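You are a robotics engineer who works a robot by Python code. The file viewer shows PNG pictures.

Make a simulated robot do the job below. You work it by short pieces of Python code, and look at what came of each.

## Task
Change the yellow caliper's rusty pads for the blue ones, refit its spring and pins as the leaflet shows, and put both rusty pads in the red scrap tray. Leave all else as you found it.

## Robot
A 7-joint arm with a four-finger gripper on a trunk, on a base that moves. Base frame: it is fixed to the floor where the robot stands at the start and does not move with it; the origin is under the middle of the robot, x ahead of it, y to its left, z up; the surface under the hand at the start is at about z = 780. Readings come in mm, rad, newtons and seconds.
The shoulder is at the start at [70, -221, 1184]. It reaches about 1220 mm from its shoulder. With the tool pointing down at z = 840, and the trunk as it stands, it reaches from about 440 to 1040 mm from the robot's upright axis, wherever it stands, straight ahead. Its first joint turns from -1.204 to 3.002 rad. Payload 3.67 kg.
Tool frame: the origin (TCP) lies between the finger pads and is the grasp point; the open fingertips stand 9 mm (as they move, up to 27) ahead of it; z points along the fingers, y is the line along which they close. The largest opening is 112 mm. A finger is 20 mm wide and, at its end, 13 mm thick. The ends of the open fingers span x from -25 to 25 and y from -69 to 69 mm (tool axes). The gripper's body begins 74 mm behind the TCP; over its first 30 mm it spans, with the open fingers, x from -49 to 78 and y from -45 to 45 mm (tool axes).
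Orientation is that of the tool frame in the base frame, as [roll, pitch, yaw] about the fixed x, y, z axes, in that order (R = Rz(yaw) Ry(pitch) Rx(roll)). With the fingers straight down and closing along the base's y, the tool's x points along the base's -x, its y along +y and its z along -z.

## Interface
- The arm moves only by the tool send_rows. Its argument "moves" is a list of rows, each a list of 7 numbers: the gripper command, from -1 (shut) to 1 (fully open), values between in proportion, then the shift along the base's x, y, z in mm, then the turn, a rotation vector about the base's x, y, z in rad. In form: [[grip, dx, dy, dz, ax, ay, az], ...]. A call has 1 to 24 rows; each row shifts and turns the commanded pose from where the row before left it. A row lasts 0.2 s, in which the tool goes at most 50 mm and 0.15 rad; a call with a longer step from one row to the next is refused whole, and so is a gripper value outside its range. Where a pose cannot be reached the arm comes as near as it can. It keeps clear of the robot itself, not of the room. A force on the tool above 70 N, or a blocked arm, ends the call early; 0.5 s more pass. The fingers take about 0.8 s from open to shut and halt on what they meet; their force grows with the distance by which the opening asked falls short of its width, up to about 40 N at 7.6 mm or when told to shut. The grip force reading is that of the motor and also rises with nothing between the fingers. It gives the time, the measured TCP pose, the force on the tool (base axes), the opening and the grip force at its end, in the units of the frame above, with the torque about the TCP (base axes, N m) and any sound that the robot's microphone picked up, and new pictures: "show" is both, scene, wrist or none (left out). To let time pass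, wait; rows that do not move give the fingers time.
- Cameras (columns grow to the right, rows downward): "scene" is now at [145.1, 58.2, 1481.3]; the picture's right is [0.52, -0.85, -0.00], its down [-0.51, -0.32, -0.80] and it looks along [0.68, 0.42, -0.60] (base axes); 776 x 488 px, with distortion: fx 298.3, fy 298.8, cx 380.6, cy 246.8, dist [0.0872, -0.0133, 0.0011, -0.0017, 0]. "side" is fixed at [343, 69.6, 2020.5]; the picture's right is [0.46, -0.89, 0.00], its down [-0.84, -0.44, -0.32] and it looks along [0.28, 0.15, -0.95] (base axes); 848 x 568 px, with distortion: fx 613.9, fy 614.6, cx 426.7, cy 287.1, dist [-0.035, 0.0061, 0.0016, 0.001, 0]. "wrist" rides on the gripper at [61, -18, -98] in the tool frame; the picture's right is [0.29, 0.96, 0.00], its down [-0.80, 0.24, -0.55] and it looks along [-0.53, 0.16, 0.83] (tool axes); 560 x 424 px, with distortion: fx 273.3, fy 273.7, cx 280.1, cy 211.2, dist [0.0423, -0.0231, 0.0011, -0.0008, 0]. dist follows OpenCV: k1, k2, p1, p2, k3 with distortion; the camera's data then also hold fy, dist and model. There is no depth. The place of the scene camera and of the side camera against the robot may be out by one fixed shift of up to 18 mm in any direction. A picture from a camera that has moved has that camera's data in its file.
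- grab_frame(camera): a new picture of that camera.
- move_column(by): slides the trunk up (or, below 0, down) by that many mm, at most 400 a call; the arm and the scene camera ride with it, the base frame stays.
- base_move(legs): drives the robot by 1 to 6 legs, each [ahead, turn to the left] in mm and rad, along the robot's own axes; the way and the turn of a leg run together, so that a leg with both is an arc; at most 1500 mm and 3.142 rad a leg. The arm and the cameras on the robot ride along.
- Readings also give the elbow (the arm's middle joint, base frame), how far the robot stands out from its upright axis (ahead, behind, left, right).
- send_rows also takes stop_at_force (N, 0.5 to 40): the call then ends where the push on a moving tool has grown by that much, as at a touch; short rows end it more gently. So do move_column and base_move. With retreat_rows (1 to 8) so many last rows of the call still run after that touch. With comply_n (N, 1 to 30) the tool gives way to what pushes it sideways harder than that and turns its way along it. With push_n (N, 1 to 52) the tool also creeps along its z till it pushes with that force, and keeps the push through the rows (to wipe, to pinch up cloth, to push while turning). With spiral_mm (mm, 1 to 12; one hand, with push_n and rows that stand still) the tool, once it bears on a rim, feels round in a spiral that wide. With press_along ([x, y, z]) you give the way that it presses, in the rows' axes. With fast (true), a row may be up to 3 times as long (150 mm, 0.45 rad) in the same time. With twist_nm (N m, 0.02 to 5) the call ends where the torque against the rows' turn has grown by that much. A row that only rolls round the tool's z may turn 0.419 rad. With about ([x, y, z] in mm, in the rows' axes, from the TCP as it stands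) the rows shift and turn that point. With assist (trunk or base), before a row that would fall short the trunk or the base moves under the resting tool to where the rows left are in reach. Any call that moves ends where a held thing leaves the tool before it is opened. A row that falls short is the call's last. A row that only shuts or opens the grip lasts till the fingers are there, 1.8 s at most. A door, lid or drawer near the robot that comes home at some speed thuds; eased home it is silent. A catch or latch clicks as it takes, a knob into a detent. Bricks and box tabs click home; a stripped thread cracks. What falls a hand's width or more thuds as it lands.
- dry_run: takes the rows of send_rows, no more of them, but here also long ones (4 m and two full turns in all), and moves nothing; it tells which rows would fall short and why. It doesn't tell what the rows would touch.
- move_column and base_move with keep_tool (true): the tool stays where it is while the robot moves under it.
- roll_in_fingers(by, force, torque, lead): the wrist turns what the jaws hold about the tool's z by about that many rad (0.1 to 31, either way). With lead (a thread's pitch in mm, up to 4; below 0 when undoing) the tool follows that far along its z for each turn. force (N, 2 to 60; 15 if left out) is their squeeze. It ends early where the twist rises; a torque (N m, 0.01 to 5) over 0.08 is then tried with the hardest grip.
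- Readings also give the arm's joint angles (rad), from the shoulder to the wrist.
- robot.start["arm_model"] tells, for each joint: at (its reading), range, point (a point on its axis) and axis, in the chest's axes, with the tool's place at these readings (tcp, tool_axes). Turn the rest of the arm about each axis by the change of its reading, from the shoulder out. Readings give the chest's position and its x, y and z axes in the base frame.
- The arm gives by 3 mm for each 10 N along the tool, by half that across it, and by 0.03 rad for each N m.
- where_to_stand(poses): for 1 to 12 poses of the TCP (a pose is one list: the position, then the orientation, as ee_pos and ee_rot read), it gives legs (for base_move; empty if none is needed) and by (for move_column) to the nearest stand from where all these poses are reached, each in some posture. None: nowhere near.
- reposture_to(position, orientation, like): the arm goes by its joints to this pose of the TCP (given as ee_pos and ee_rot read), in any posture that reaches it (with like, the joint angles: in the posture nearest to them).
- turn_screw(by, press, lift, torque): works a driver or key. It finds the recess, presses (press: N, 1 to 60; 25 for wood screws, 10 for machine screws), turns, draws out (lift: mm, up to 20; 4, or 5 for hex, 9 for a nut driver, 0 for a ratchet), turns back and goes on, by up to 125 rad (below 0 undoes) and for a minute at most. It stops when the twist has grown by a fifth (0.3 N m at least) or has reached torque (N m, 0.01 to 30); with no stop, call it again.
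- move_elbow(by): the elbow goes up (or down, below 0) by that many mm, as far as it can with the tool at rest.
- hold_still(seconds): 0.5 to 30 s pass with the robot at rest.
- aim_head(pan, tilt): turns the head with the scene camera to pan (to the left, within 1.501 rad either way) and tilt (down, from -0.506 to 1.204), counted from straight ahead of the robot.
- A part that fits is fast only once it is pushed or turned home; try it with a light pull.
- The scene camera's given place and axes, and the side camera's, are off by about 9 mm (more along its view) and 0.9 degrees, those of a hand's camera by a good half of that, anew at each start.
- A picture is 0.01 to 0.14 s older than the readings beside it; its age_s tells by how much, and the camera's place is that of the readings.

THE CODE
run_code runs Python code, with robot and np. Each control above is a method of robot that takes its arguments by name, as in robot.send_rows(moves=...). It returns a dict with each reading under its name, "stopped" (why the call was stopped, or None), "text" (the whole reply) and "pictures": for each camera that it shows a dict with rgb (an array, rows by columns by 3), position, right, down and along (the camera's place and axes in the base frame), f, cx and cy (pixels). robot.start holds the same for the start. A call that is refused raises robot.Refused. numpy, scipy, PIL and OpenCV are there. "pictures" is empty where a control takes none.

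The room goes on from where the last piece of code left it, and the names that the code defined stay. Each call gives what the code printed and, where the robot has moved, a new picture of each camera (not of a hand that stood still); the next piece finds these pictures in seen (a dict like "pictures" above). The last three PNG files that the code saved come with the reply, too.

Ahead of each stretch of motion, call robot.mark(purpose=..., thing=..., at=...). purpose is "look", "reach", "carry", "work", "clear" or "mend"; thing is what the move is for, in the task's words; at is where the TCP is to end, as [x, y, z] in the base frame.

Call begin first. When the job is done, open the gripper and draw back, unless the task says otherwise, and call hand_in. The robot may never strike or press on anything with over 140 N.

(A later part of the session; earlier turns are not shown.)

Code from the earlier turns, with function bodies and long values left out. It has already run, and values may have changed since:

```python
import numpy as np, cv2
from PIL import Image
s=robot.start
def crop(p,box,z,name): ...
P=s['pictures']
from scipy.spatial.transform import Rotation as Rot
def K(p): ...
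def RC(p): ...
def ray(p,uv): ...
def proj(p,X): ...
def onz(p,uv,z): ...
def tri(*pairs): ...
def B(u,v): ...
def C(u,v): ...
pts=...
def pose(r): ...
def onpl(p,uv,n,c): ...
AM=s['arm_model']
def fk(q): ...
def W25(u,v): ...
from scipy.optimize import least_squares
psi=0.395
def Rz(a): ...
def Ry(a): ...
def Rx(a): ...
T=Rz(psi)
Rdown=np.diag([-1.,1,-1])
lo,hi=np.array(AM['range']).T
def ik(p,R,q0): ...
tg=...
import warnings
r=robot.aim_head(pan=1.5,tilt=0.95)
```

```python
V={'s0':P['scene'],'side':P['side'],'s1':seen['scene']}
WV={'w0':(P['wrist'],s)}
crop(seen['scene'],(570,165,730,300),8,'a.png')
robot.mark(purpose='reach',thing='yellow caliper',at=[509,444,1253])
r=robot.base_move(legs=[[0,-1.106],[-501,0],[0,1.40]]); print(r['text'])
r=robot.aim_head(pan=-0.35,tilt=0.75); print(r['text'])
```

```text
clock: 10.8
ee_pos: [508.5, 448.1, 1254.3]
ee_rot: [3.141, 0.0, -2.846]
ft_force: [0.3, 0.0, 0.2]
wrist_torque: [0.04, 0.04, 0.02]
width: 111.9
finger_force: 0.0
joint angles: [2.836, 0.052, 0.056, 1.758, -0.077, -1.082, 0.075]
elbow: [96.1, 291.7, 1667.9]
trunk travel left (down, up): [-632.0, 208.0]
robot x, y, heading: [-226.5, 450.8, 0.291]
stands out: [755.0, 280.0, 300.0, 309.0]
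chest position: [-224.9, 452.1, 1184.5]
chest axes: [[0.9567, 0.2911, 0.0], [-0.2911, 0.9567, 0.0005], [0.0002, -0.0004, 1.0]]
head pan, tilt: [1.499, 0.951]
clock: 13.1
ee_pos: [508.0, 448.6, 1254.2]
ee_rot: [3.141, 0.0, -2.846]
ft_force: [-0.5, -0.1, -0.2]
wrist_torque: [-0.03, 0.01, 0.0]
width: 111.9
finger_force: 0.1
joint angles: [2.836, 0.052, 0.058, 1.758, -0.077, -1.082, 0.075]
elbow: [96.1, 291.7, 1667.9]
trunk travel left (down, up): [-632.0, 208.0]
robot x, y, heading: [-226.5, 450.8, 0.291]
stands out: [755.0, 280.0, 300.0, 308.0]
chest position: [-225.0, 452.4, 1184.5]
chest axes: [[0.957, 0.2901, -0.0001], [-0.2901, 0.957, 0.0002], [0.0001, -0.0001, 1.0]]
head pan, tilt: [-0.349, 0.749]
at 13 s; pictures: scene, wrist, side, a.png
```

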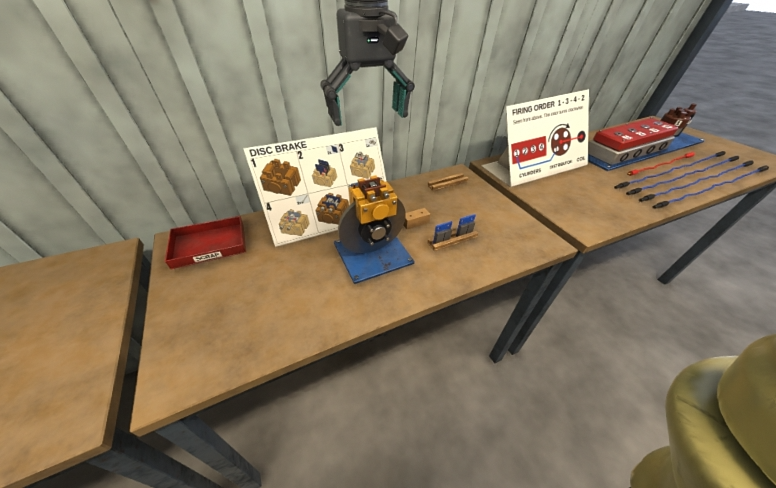

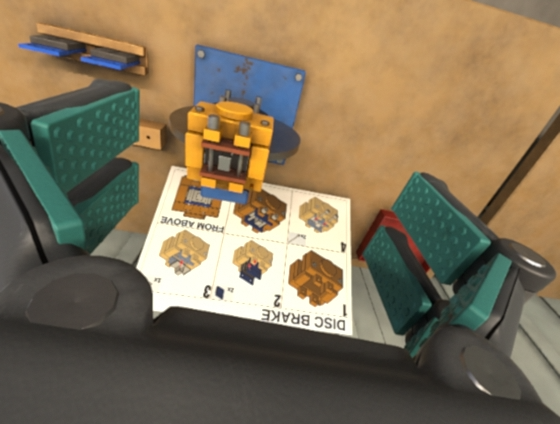

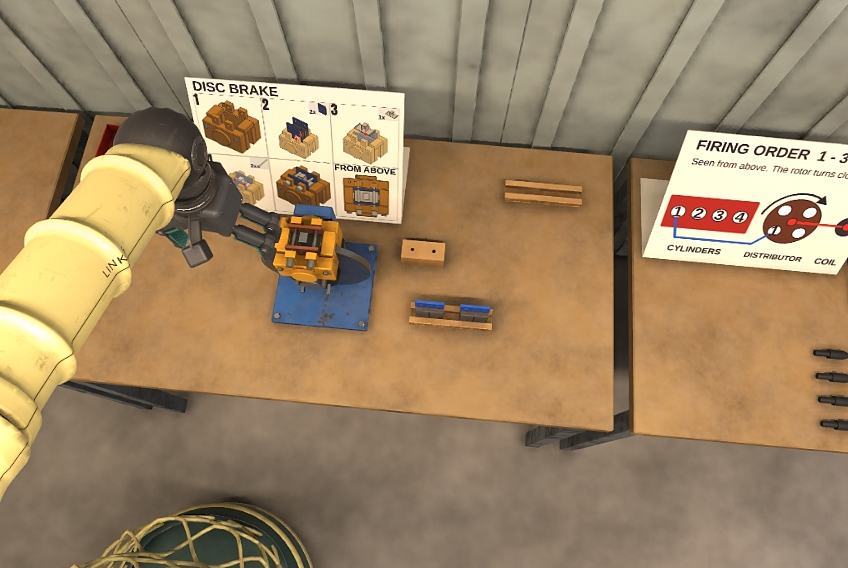

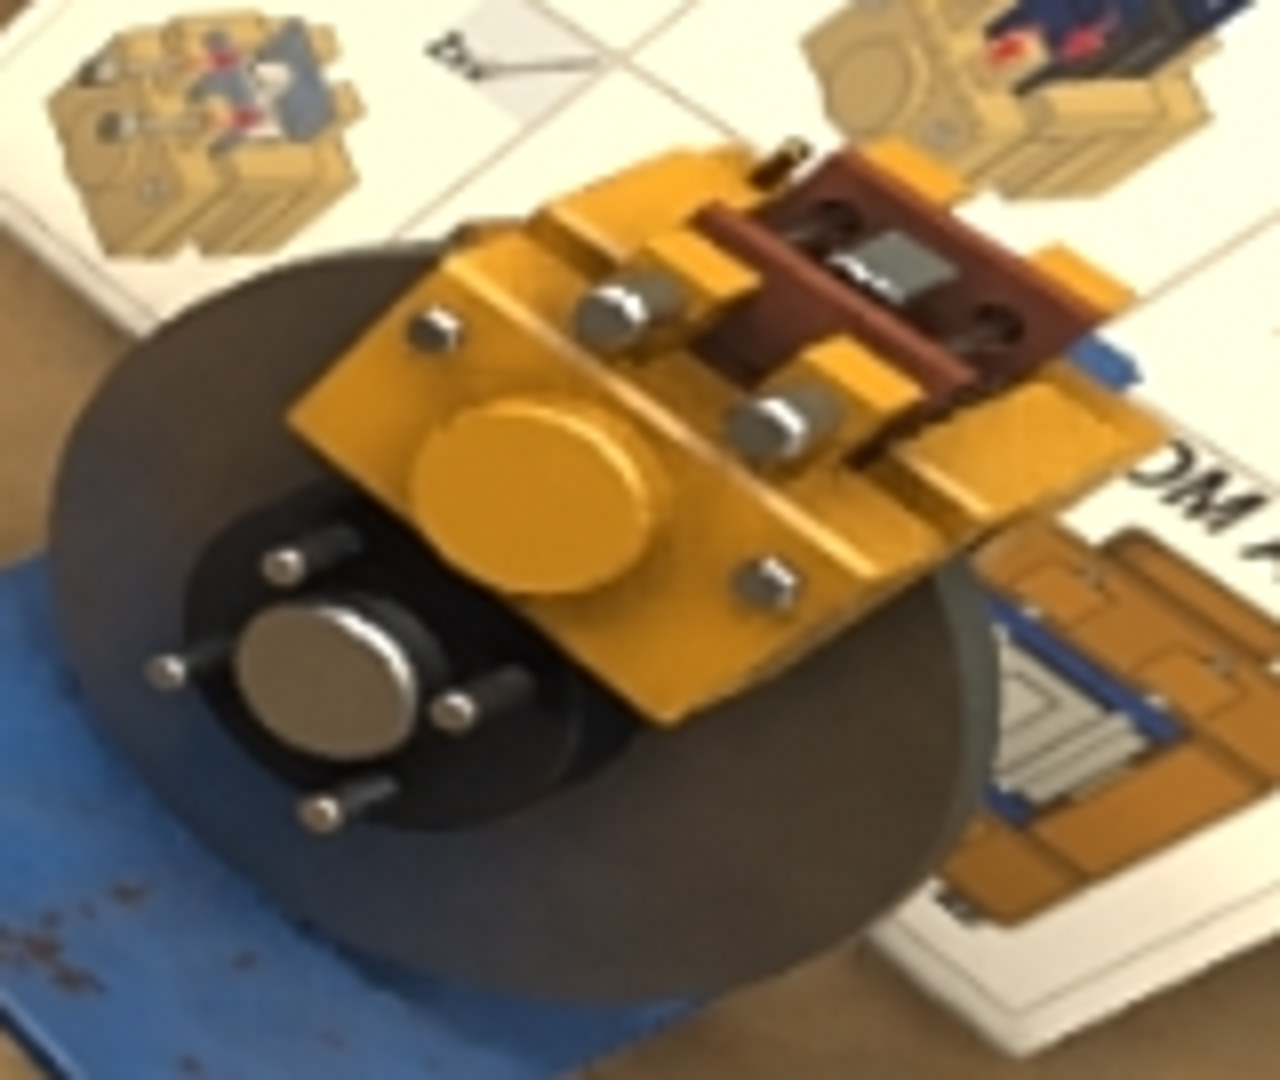

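```python
def avg(cam,n=5):
    ps=[robot.grab_frame(camera=cam)['pictures'][cam] for i in range(n)]
    p=dict(ps[-1]);p['rgb']=np.mean([q['rgb'].astype(float) for q in ps],0).round().astype(np.uint8);return p
V['s2']=avg('scene'); WV['w1']=(avg('wrist'),r)
from PIL import ImageDraw
def gcrop(p,box,z,name,marks=None,step=10,gamma=1,lines=None):
    a=p['rgb'] if isinstance(p,dict) else p
    a=(255*(a/255.)**gamma).astype(np.uint8)
    im=Image.fromarray(a).crop(box); im=im.resize((int(im.width*z),int(im.height*z)),Image.BICUBIC)
    d=ImageDraw.Draw(im)
    f=lambda u,v:((u-box[0]+.5)*z,(v-box[1]+.5)*z)
    if marks is not None:
        for m in marks:
            x,y=f(*m); d.line([x-5,y,x+5,y],fill=(255,0,255)); d.line([x,y-5,x,y+5],fill=(255,0,255))
    if lines is not None:
        for l in lines: d.line([f(*m) for m in l],fill=(0,255,255))
    im.save(name)
im=Image.fromarray(WV['w1'][0]['rgb']).crop((140,165,360,335)).rotate(180).resize((1320,1020),Image.BICUBIC);im.save('a.png')
gcrop(WV['w1'][0],(170,35,320,210),7,'b.png')
gcrop(V['s2'],(320,165,490,290),8,'c.png')
```

```text
at 13 s; pictures: a.png, b.png, c.png
```

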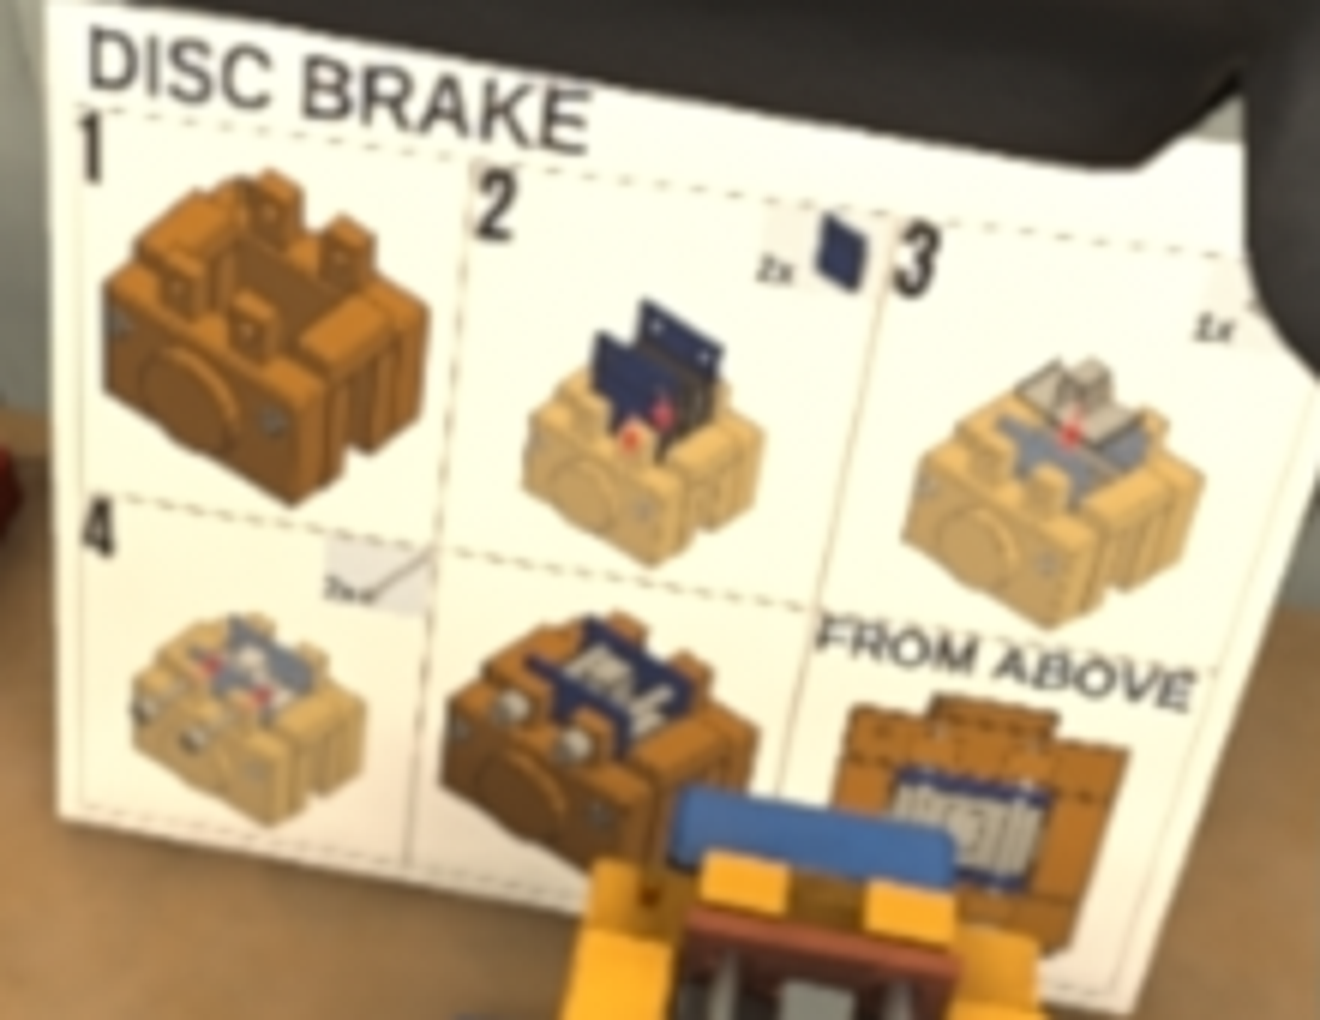

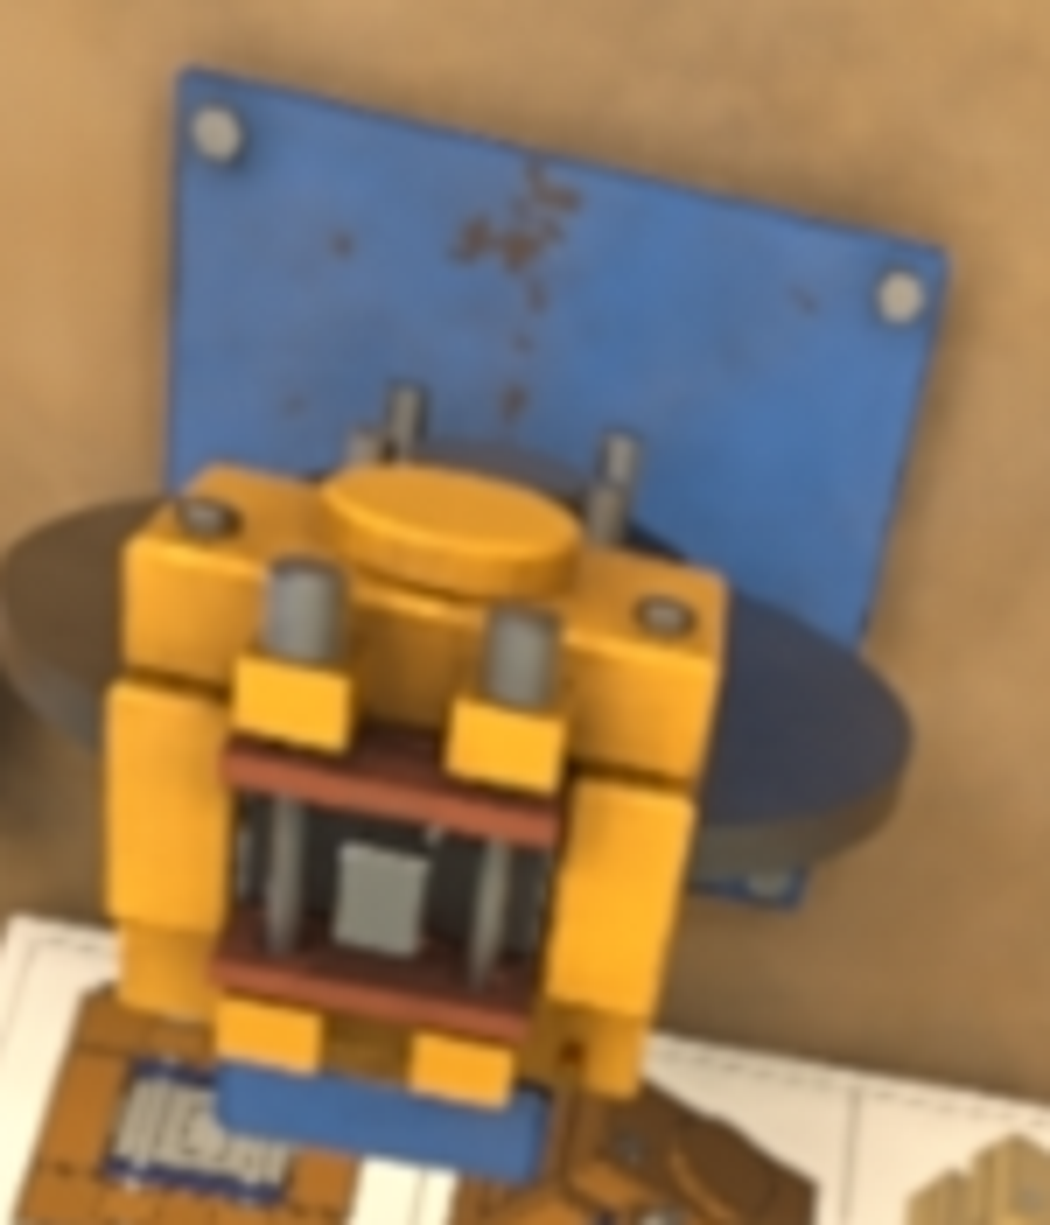

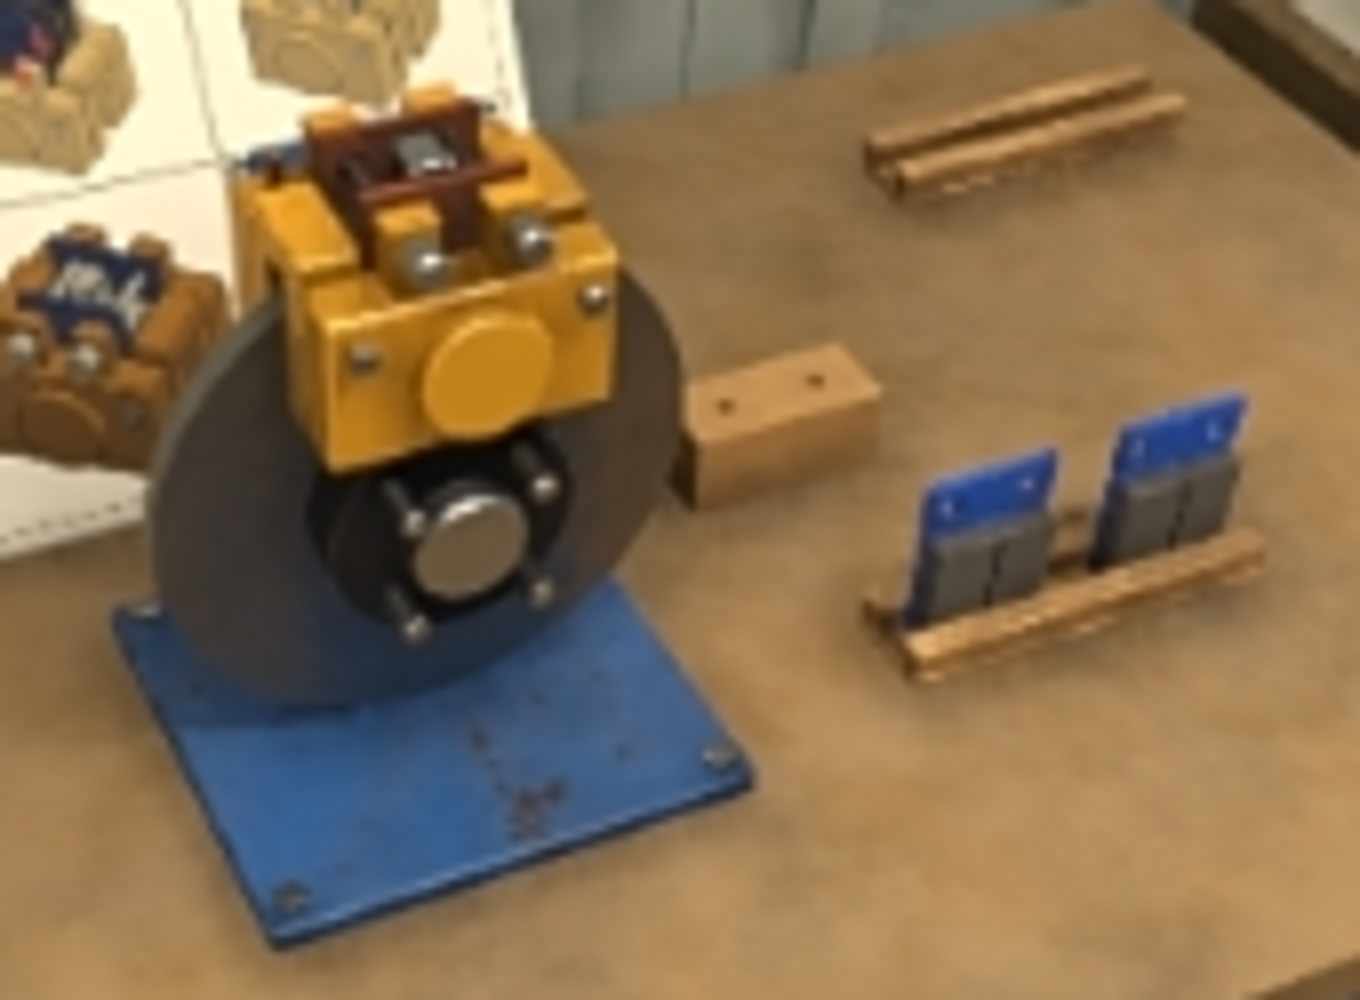

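```python
from scipy.interpolate import PchipInterpolator
from scipy.spatial.transform import Slerp
last=r; G=1.0
def cur():
    t,R=pose(last); return T.T@t,T.T@R
def g_of(wd): return float(np.clip(wd/56.-1,-1,1))
def Rp(a,yaw=0): return Rz(yaw)@Ry(-a)@Rdown
def rep(r):
    t,R=pose(r); e=Rot.from_matrix(T.T@R@Rdown.T).as_rotvec()
    print('t=%.1f'%r['clock'],'p',T.T@t,'rv',e,'F',T.T@np.array(r['ft_force']),'M',T.T@np.array(r['wrist_torque']),'w',r['width'],'ff',r['finger_force'],'stop',r['stopped'])
    known=('clock','ee_pos','ee_rot','ft_force:','wrist_torque','width','finger_force','elbow','trunk travel','robot x','stands out','chest','head pan')
    print('   ',[l for l in r['text'].split('\n') if not l.startswith(known)])
def plan(wps,grip=None,v=35.,wv=0.12,nmin=2,start=None,gspan=(0,1)):
    p0,R0=cur() if start is None else start
    ps=[p0]+[np.array(w[0],float) for w in wps];Rs=[R0]
    for w in wps: Rs.append(Rs[-1] if w[1] is None else w[1])
    c=[0]
    for i in range(1,len(ps)): c.append(c[-1]+max(np.linalg.norm(ps[i]-ps[i-1])/v,Rot.from_matrix(Rs[i]@Rs[i-1].T).magnitude()/wv,1e-3))
    n=max(nmin,int(np.ceil(c[-1]+1.2)))
    while True:
        wt=np.ones(n)
        if n>2: wt[0]=wt[-1]=.45
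        ss=np.r_[0,np.cumsum(wt)/wt.sum()]*c[-1]; ss[-1]=c[-1]
        pp=PchipInterpolator(c,np.array(ps))(ss);RR=Slerp(c,Rot.from_matrix(Rs))(ss)
        dp=np.diff(pp,axis=0);dr=(RR[1:]*RR[:-1].inv()).as_rotvec()
        if np.linalg.norm(dp,axis=1).max()<49 and np.linalg.norm(dr,axis=1).max()<.148: break
        n+=1
    g1=G if grip is None else grip
    fr=np.clip((np.arange(1,n+1)/n-gspan[0])/(gspan[1]-gspan[0]),0,1)
    return [[float(G+(g1-G)*fr[i])]+list(map(float,T@dp[i]))+list(map(float,T@dr[i])) for i in range(n)]
def send(rows,**kw):
    global last,G
    for i in range(0,len(rows),24):
        last=robot.send_rows(moves=rows[i:i+24],**kw); G=rows[i:i+24][-1][0]
        if last['stopped']: break
    rep(last); return last
def go(wps,grip=None,v=35.,wv=0.12,nmin=2,gspan=(0,1),**kw): return send(plan(wps,grip,v,wv,nmin,gspan=gspan),**kw)
def rel(d,n=1,rv=(0,0,0),grip=None,still=0,**kw):
    g=G if grip is None else grip
    return send([[g]+list(map(float,T@np.array(d,float)/n))+list(map(float,T@np.array(rv,float)/n))]*n+[[g,0,0,0,0,0,0]]*still,**kw)
def mark(pu,th,at): robot.mark(purpose=pu,thing=th,at=list(map(float,T@np.array(at,float))))
def snap(name):
    WV[name]=(avg('wrist'),last); return WV[name][0]
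mark('reach','first pin',[675,162,1058])
last=robot.move_column(by=150,keep_tool=True); rep(last)
go([([660,190,1130],Rp(.4))],grip=g_of(70))
p=snap('w2'); print({k:v for k,v in p.items() if k!='rgb'})
gcrop(p,(0,0,560,424),2.5,'a.png')
```

```text
t=15.8 p [ 641.315  218.112 1252.4  ] rv [ 0.001 -0.    -0.099] F [ 0.746  0.231 -0.3  ] M [-0.012  0.048  0.01 ] w 111.9 ff 0.1 stop None
    ['joint angles: [2.683, 0.047, 0.047, 1.887, -0.087, -0.799, 0.082]']
t=17.3 p [ 659.401  189.77  1130.9  ] rv [-0.001 -0.397 -0.003] F [ 0.215 -0.523  0.5  ] M [ 0.007 -0.035  0.01 ] w 70.0 ff 0.1 stop None
    ['joint angles: [2.559, 0.093, 0.0, 2.086, -0.173, -0.08, 0.007]', "joints allow a turn about the tool's z of: [4.014, -4.189]"]
{'position': array([ 456.6,  377. , 1197.3]), 'right': array([-0.611,  0.784, -0.112]), 'down': array([0.391, 0.422, 0.818]), 'along': array([ 0.688,  0.456, -0.564]), 'f': 273.3, 'cx': 280.1, 'cy': 211.2, 'fy': 273.7, 'dist': array([ 0.042, -0.023,  0.001, -0.001,  0.   ]), 'model': 'radial', 'age_s': 0.092}
at 17 s; pictures: scene, wrist, side, a.png
```

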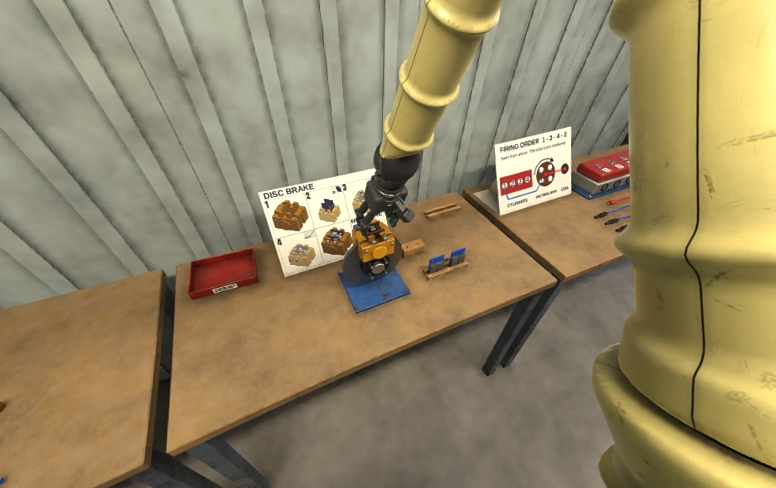

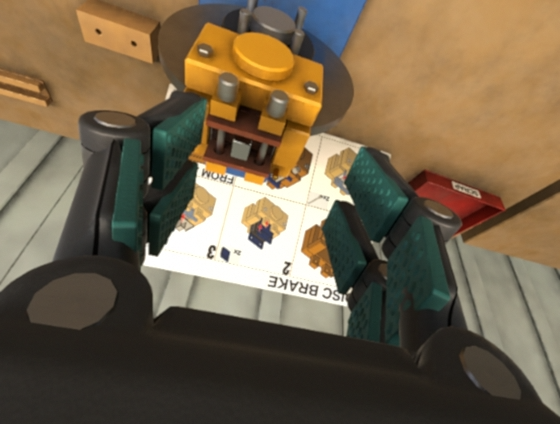

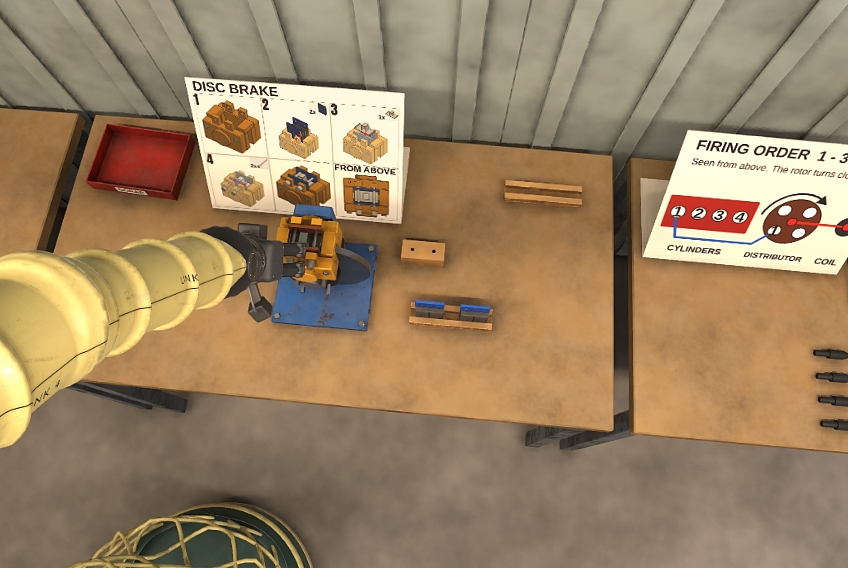

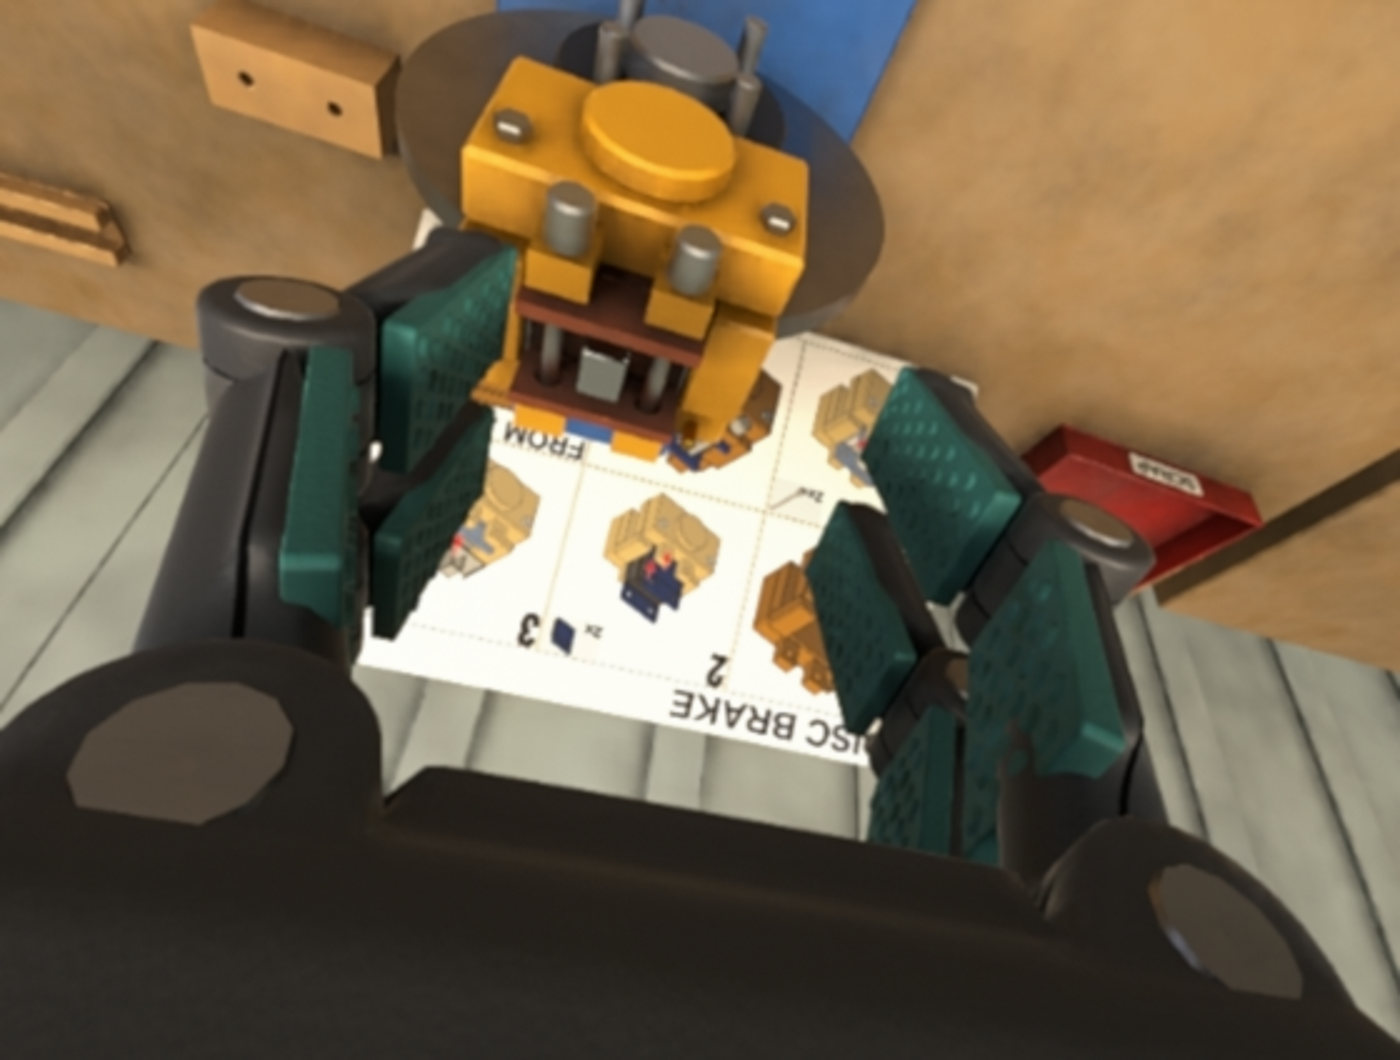

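```python
gcrop(p,(175,10,335,190),7,'a.png',gamma=.8)
def Z(box,z): return lambda u,v:(box[0]+u/z-.5,box[1]+v/z-.5)
f1=Z((170,35),7);f2=Z((0,0),2.5)
for k,a,b in(('knob',f1(380,900),f2(602,373)),('cbR',f1(208,514),f2(512,123)),('cbL',f1(664,613),f2(777,218)),('pinR',f1(305,572),f2(570,200)),('pinL',f1(523,618),f2(698,245))):
    X,e=tri((WV['w1'][0],a),(p,b));print(k,T.T@X,e)
gcrop(p,(140,85,420,300),5,'b.png',gamma=.7)
gcrop(WV['w1'][0],(340,160,510,345),6,'c.png',gamma=.7)
```

```text
knob [ 729.264  164.077 1033.531] [0.2, 0.2]
cbR [ 677.884  124.989 1001.248] [0.3, 0.3]
cbL [680.207 205.1   999.338] [0.8, 0.8]
pinR [ 675.732  147.401 1030.482] [0.2, 0.2]
pinL [ 676.311  182.586 1030.784] [0.6, 0.6]
at 17 s; pictures: a.png, b.png, c.png
```

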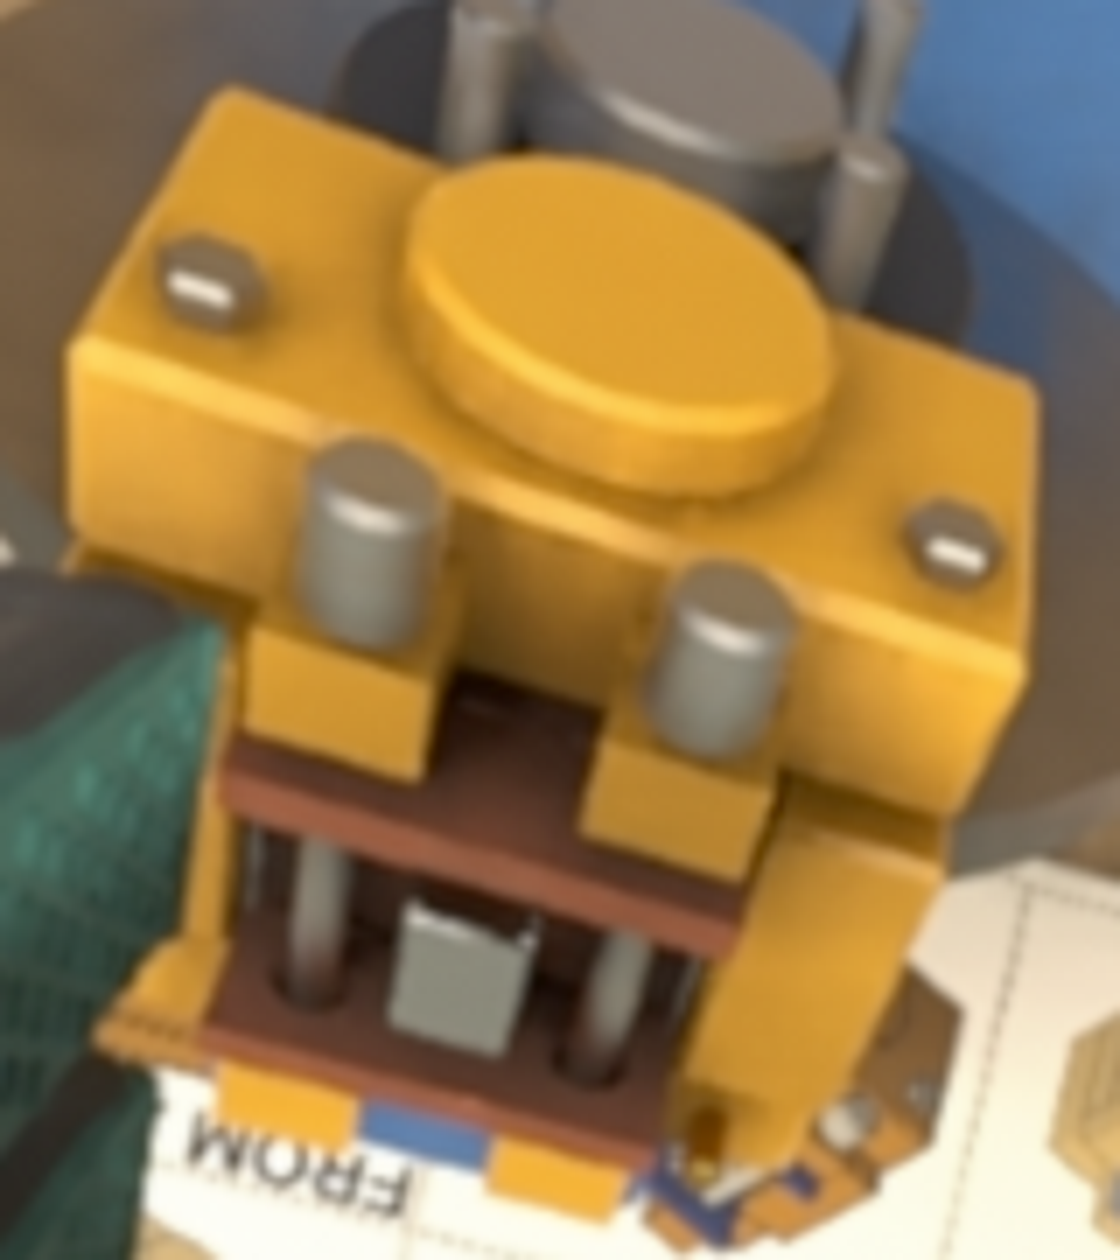

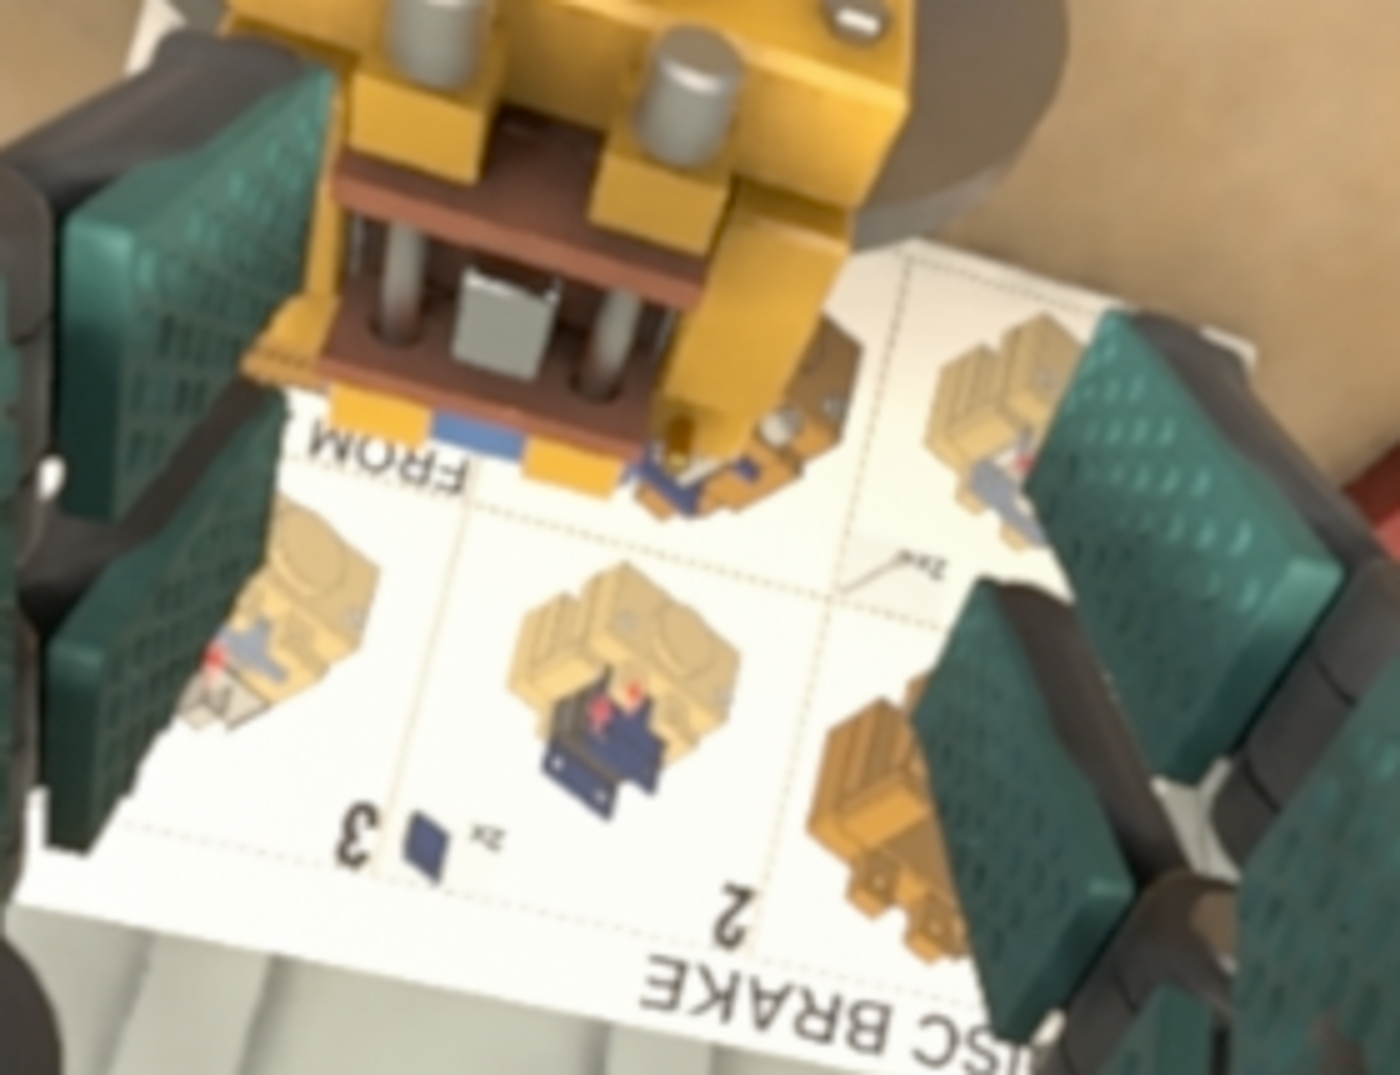

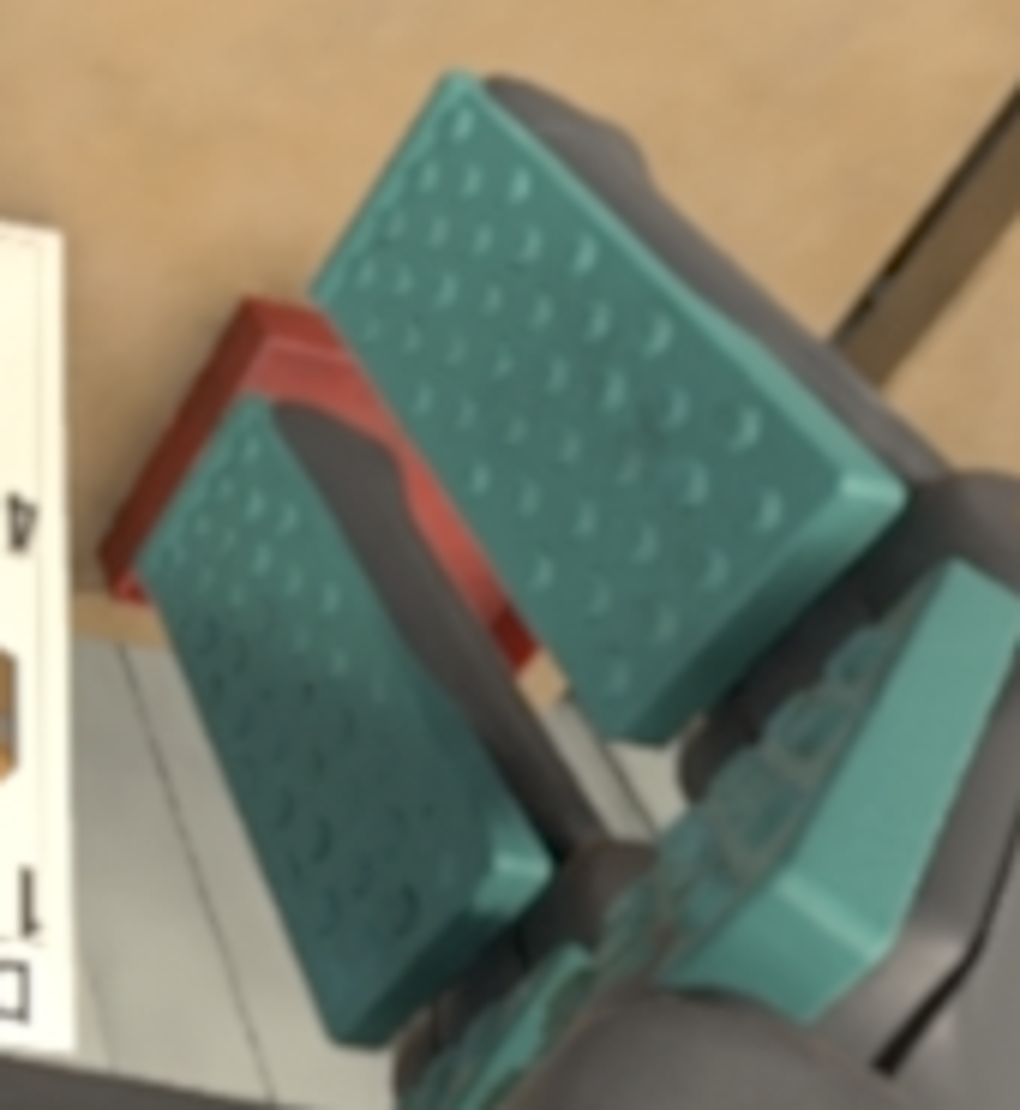

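```python
go([([642,165,1078],Rp(.9))],grip=g_of(50))
p=snap('w3')
gcrop(p,(0,0,560,424),2.5,'a.png')
```

```text
t=19.0 p [ 642.95   165.643 1077.7  ] rv [ 0.001 -0.9    0.005] F [-0.592  0.139 -0.2  ] M [-0.045 -0.003  0.01 ] w 49.8 ff 0.0 stop None
    ['joint angles: [2.402, 0.166, -0.065, 2.283, -0.223, 0.778, -0.07]', "joints allow a turn about the tool's z of: [4.712, -1.222]"]
at 19 s; pictures: scene, wrist, side, a.png
```

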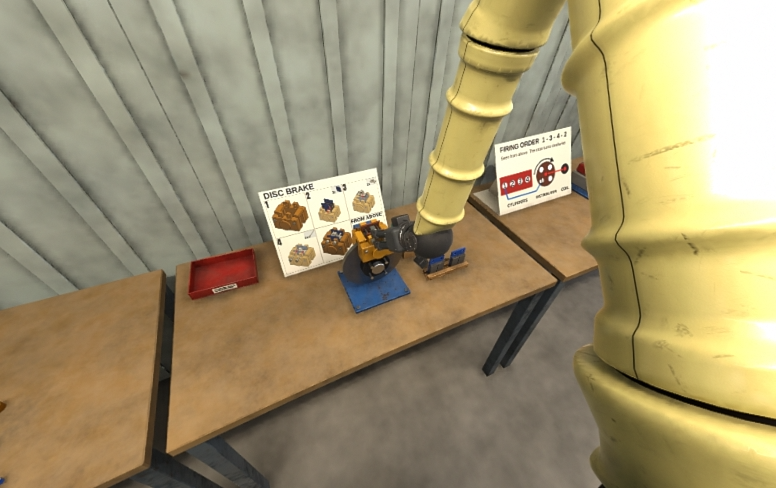

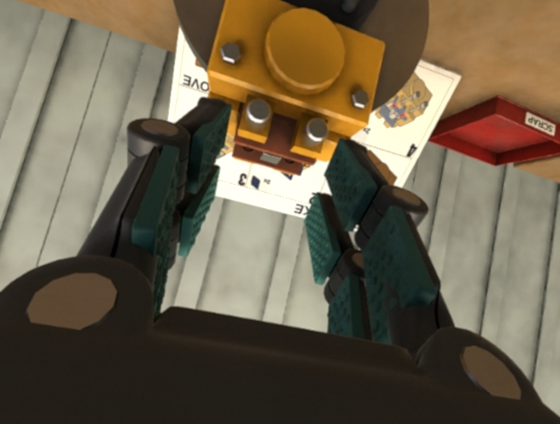

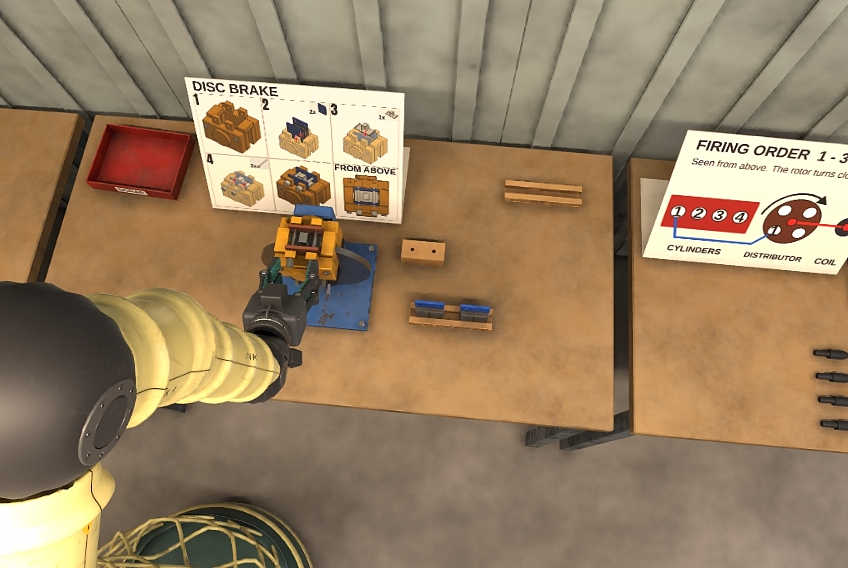

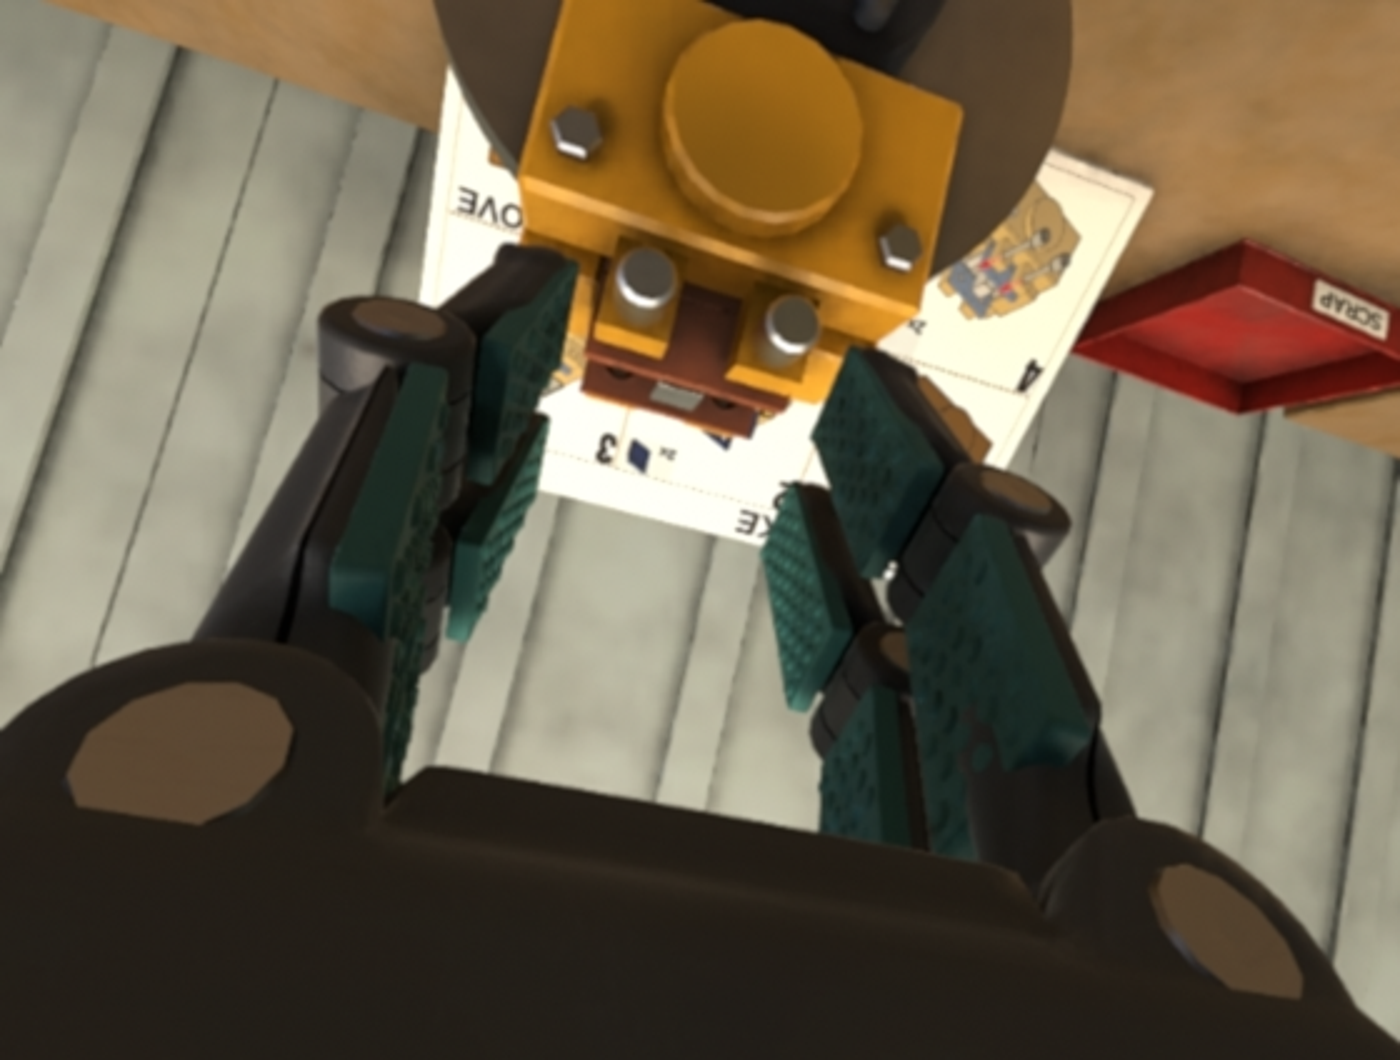

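```python
gcrop(p,(195,25,395,235),6,'a.png',gamma=.7)
gcrop(WV['w1'][0],(10,15,180,220),6,'b.png',gamma=.8)
gcrop(WV['w0'][0],(400,85,560,205),8,'c.png')
print(repr(p['right']),p['right'].tolist(),p['position'].tolist(),last['ee_rot'])
```

```text
array([-0.539,  0.811, -0.227]) [-0.5388, 0.8112, -0.2272] [432.4, 339.0, 1090.9] [-3.139, 0.9, -2.74]
at 19 s; pictures: a.png, b.png, c.png
```

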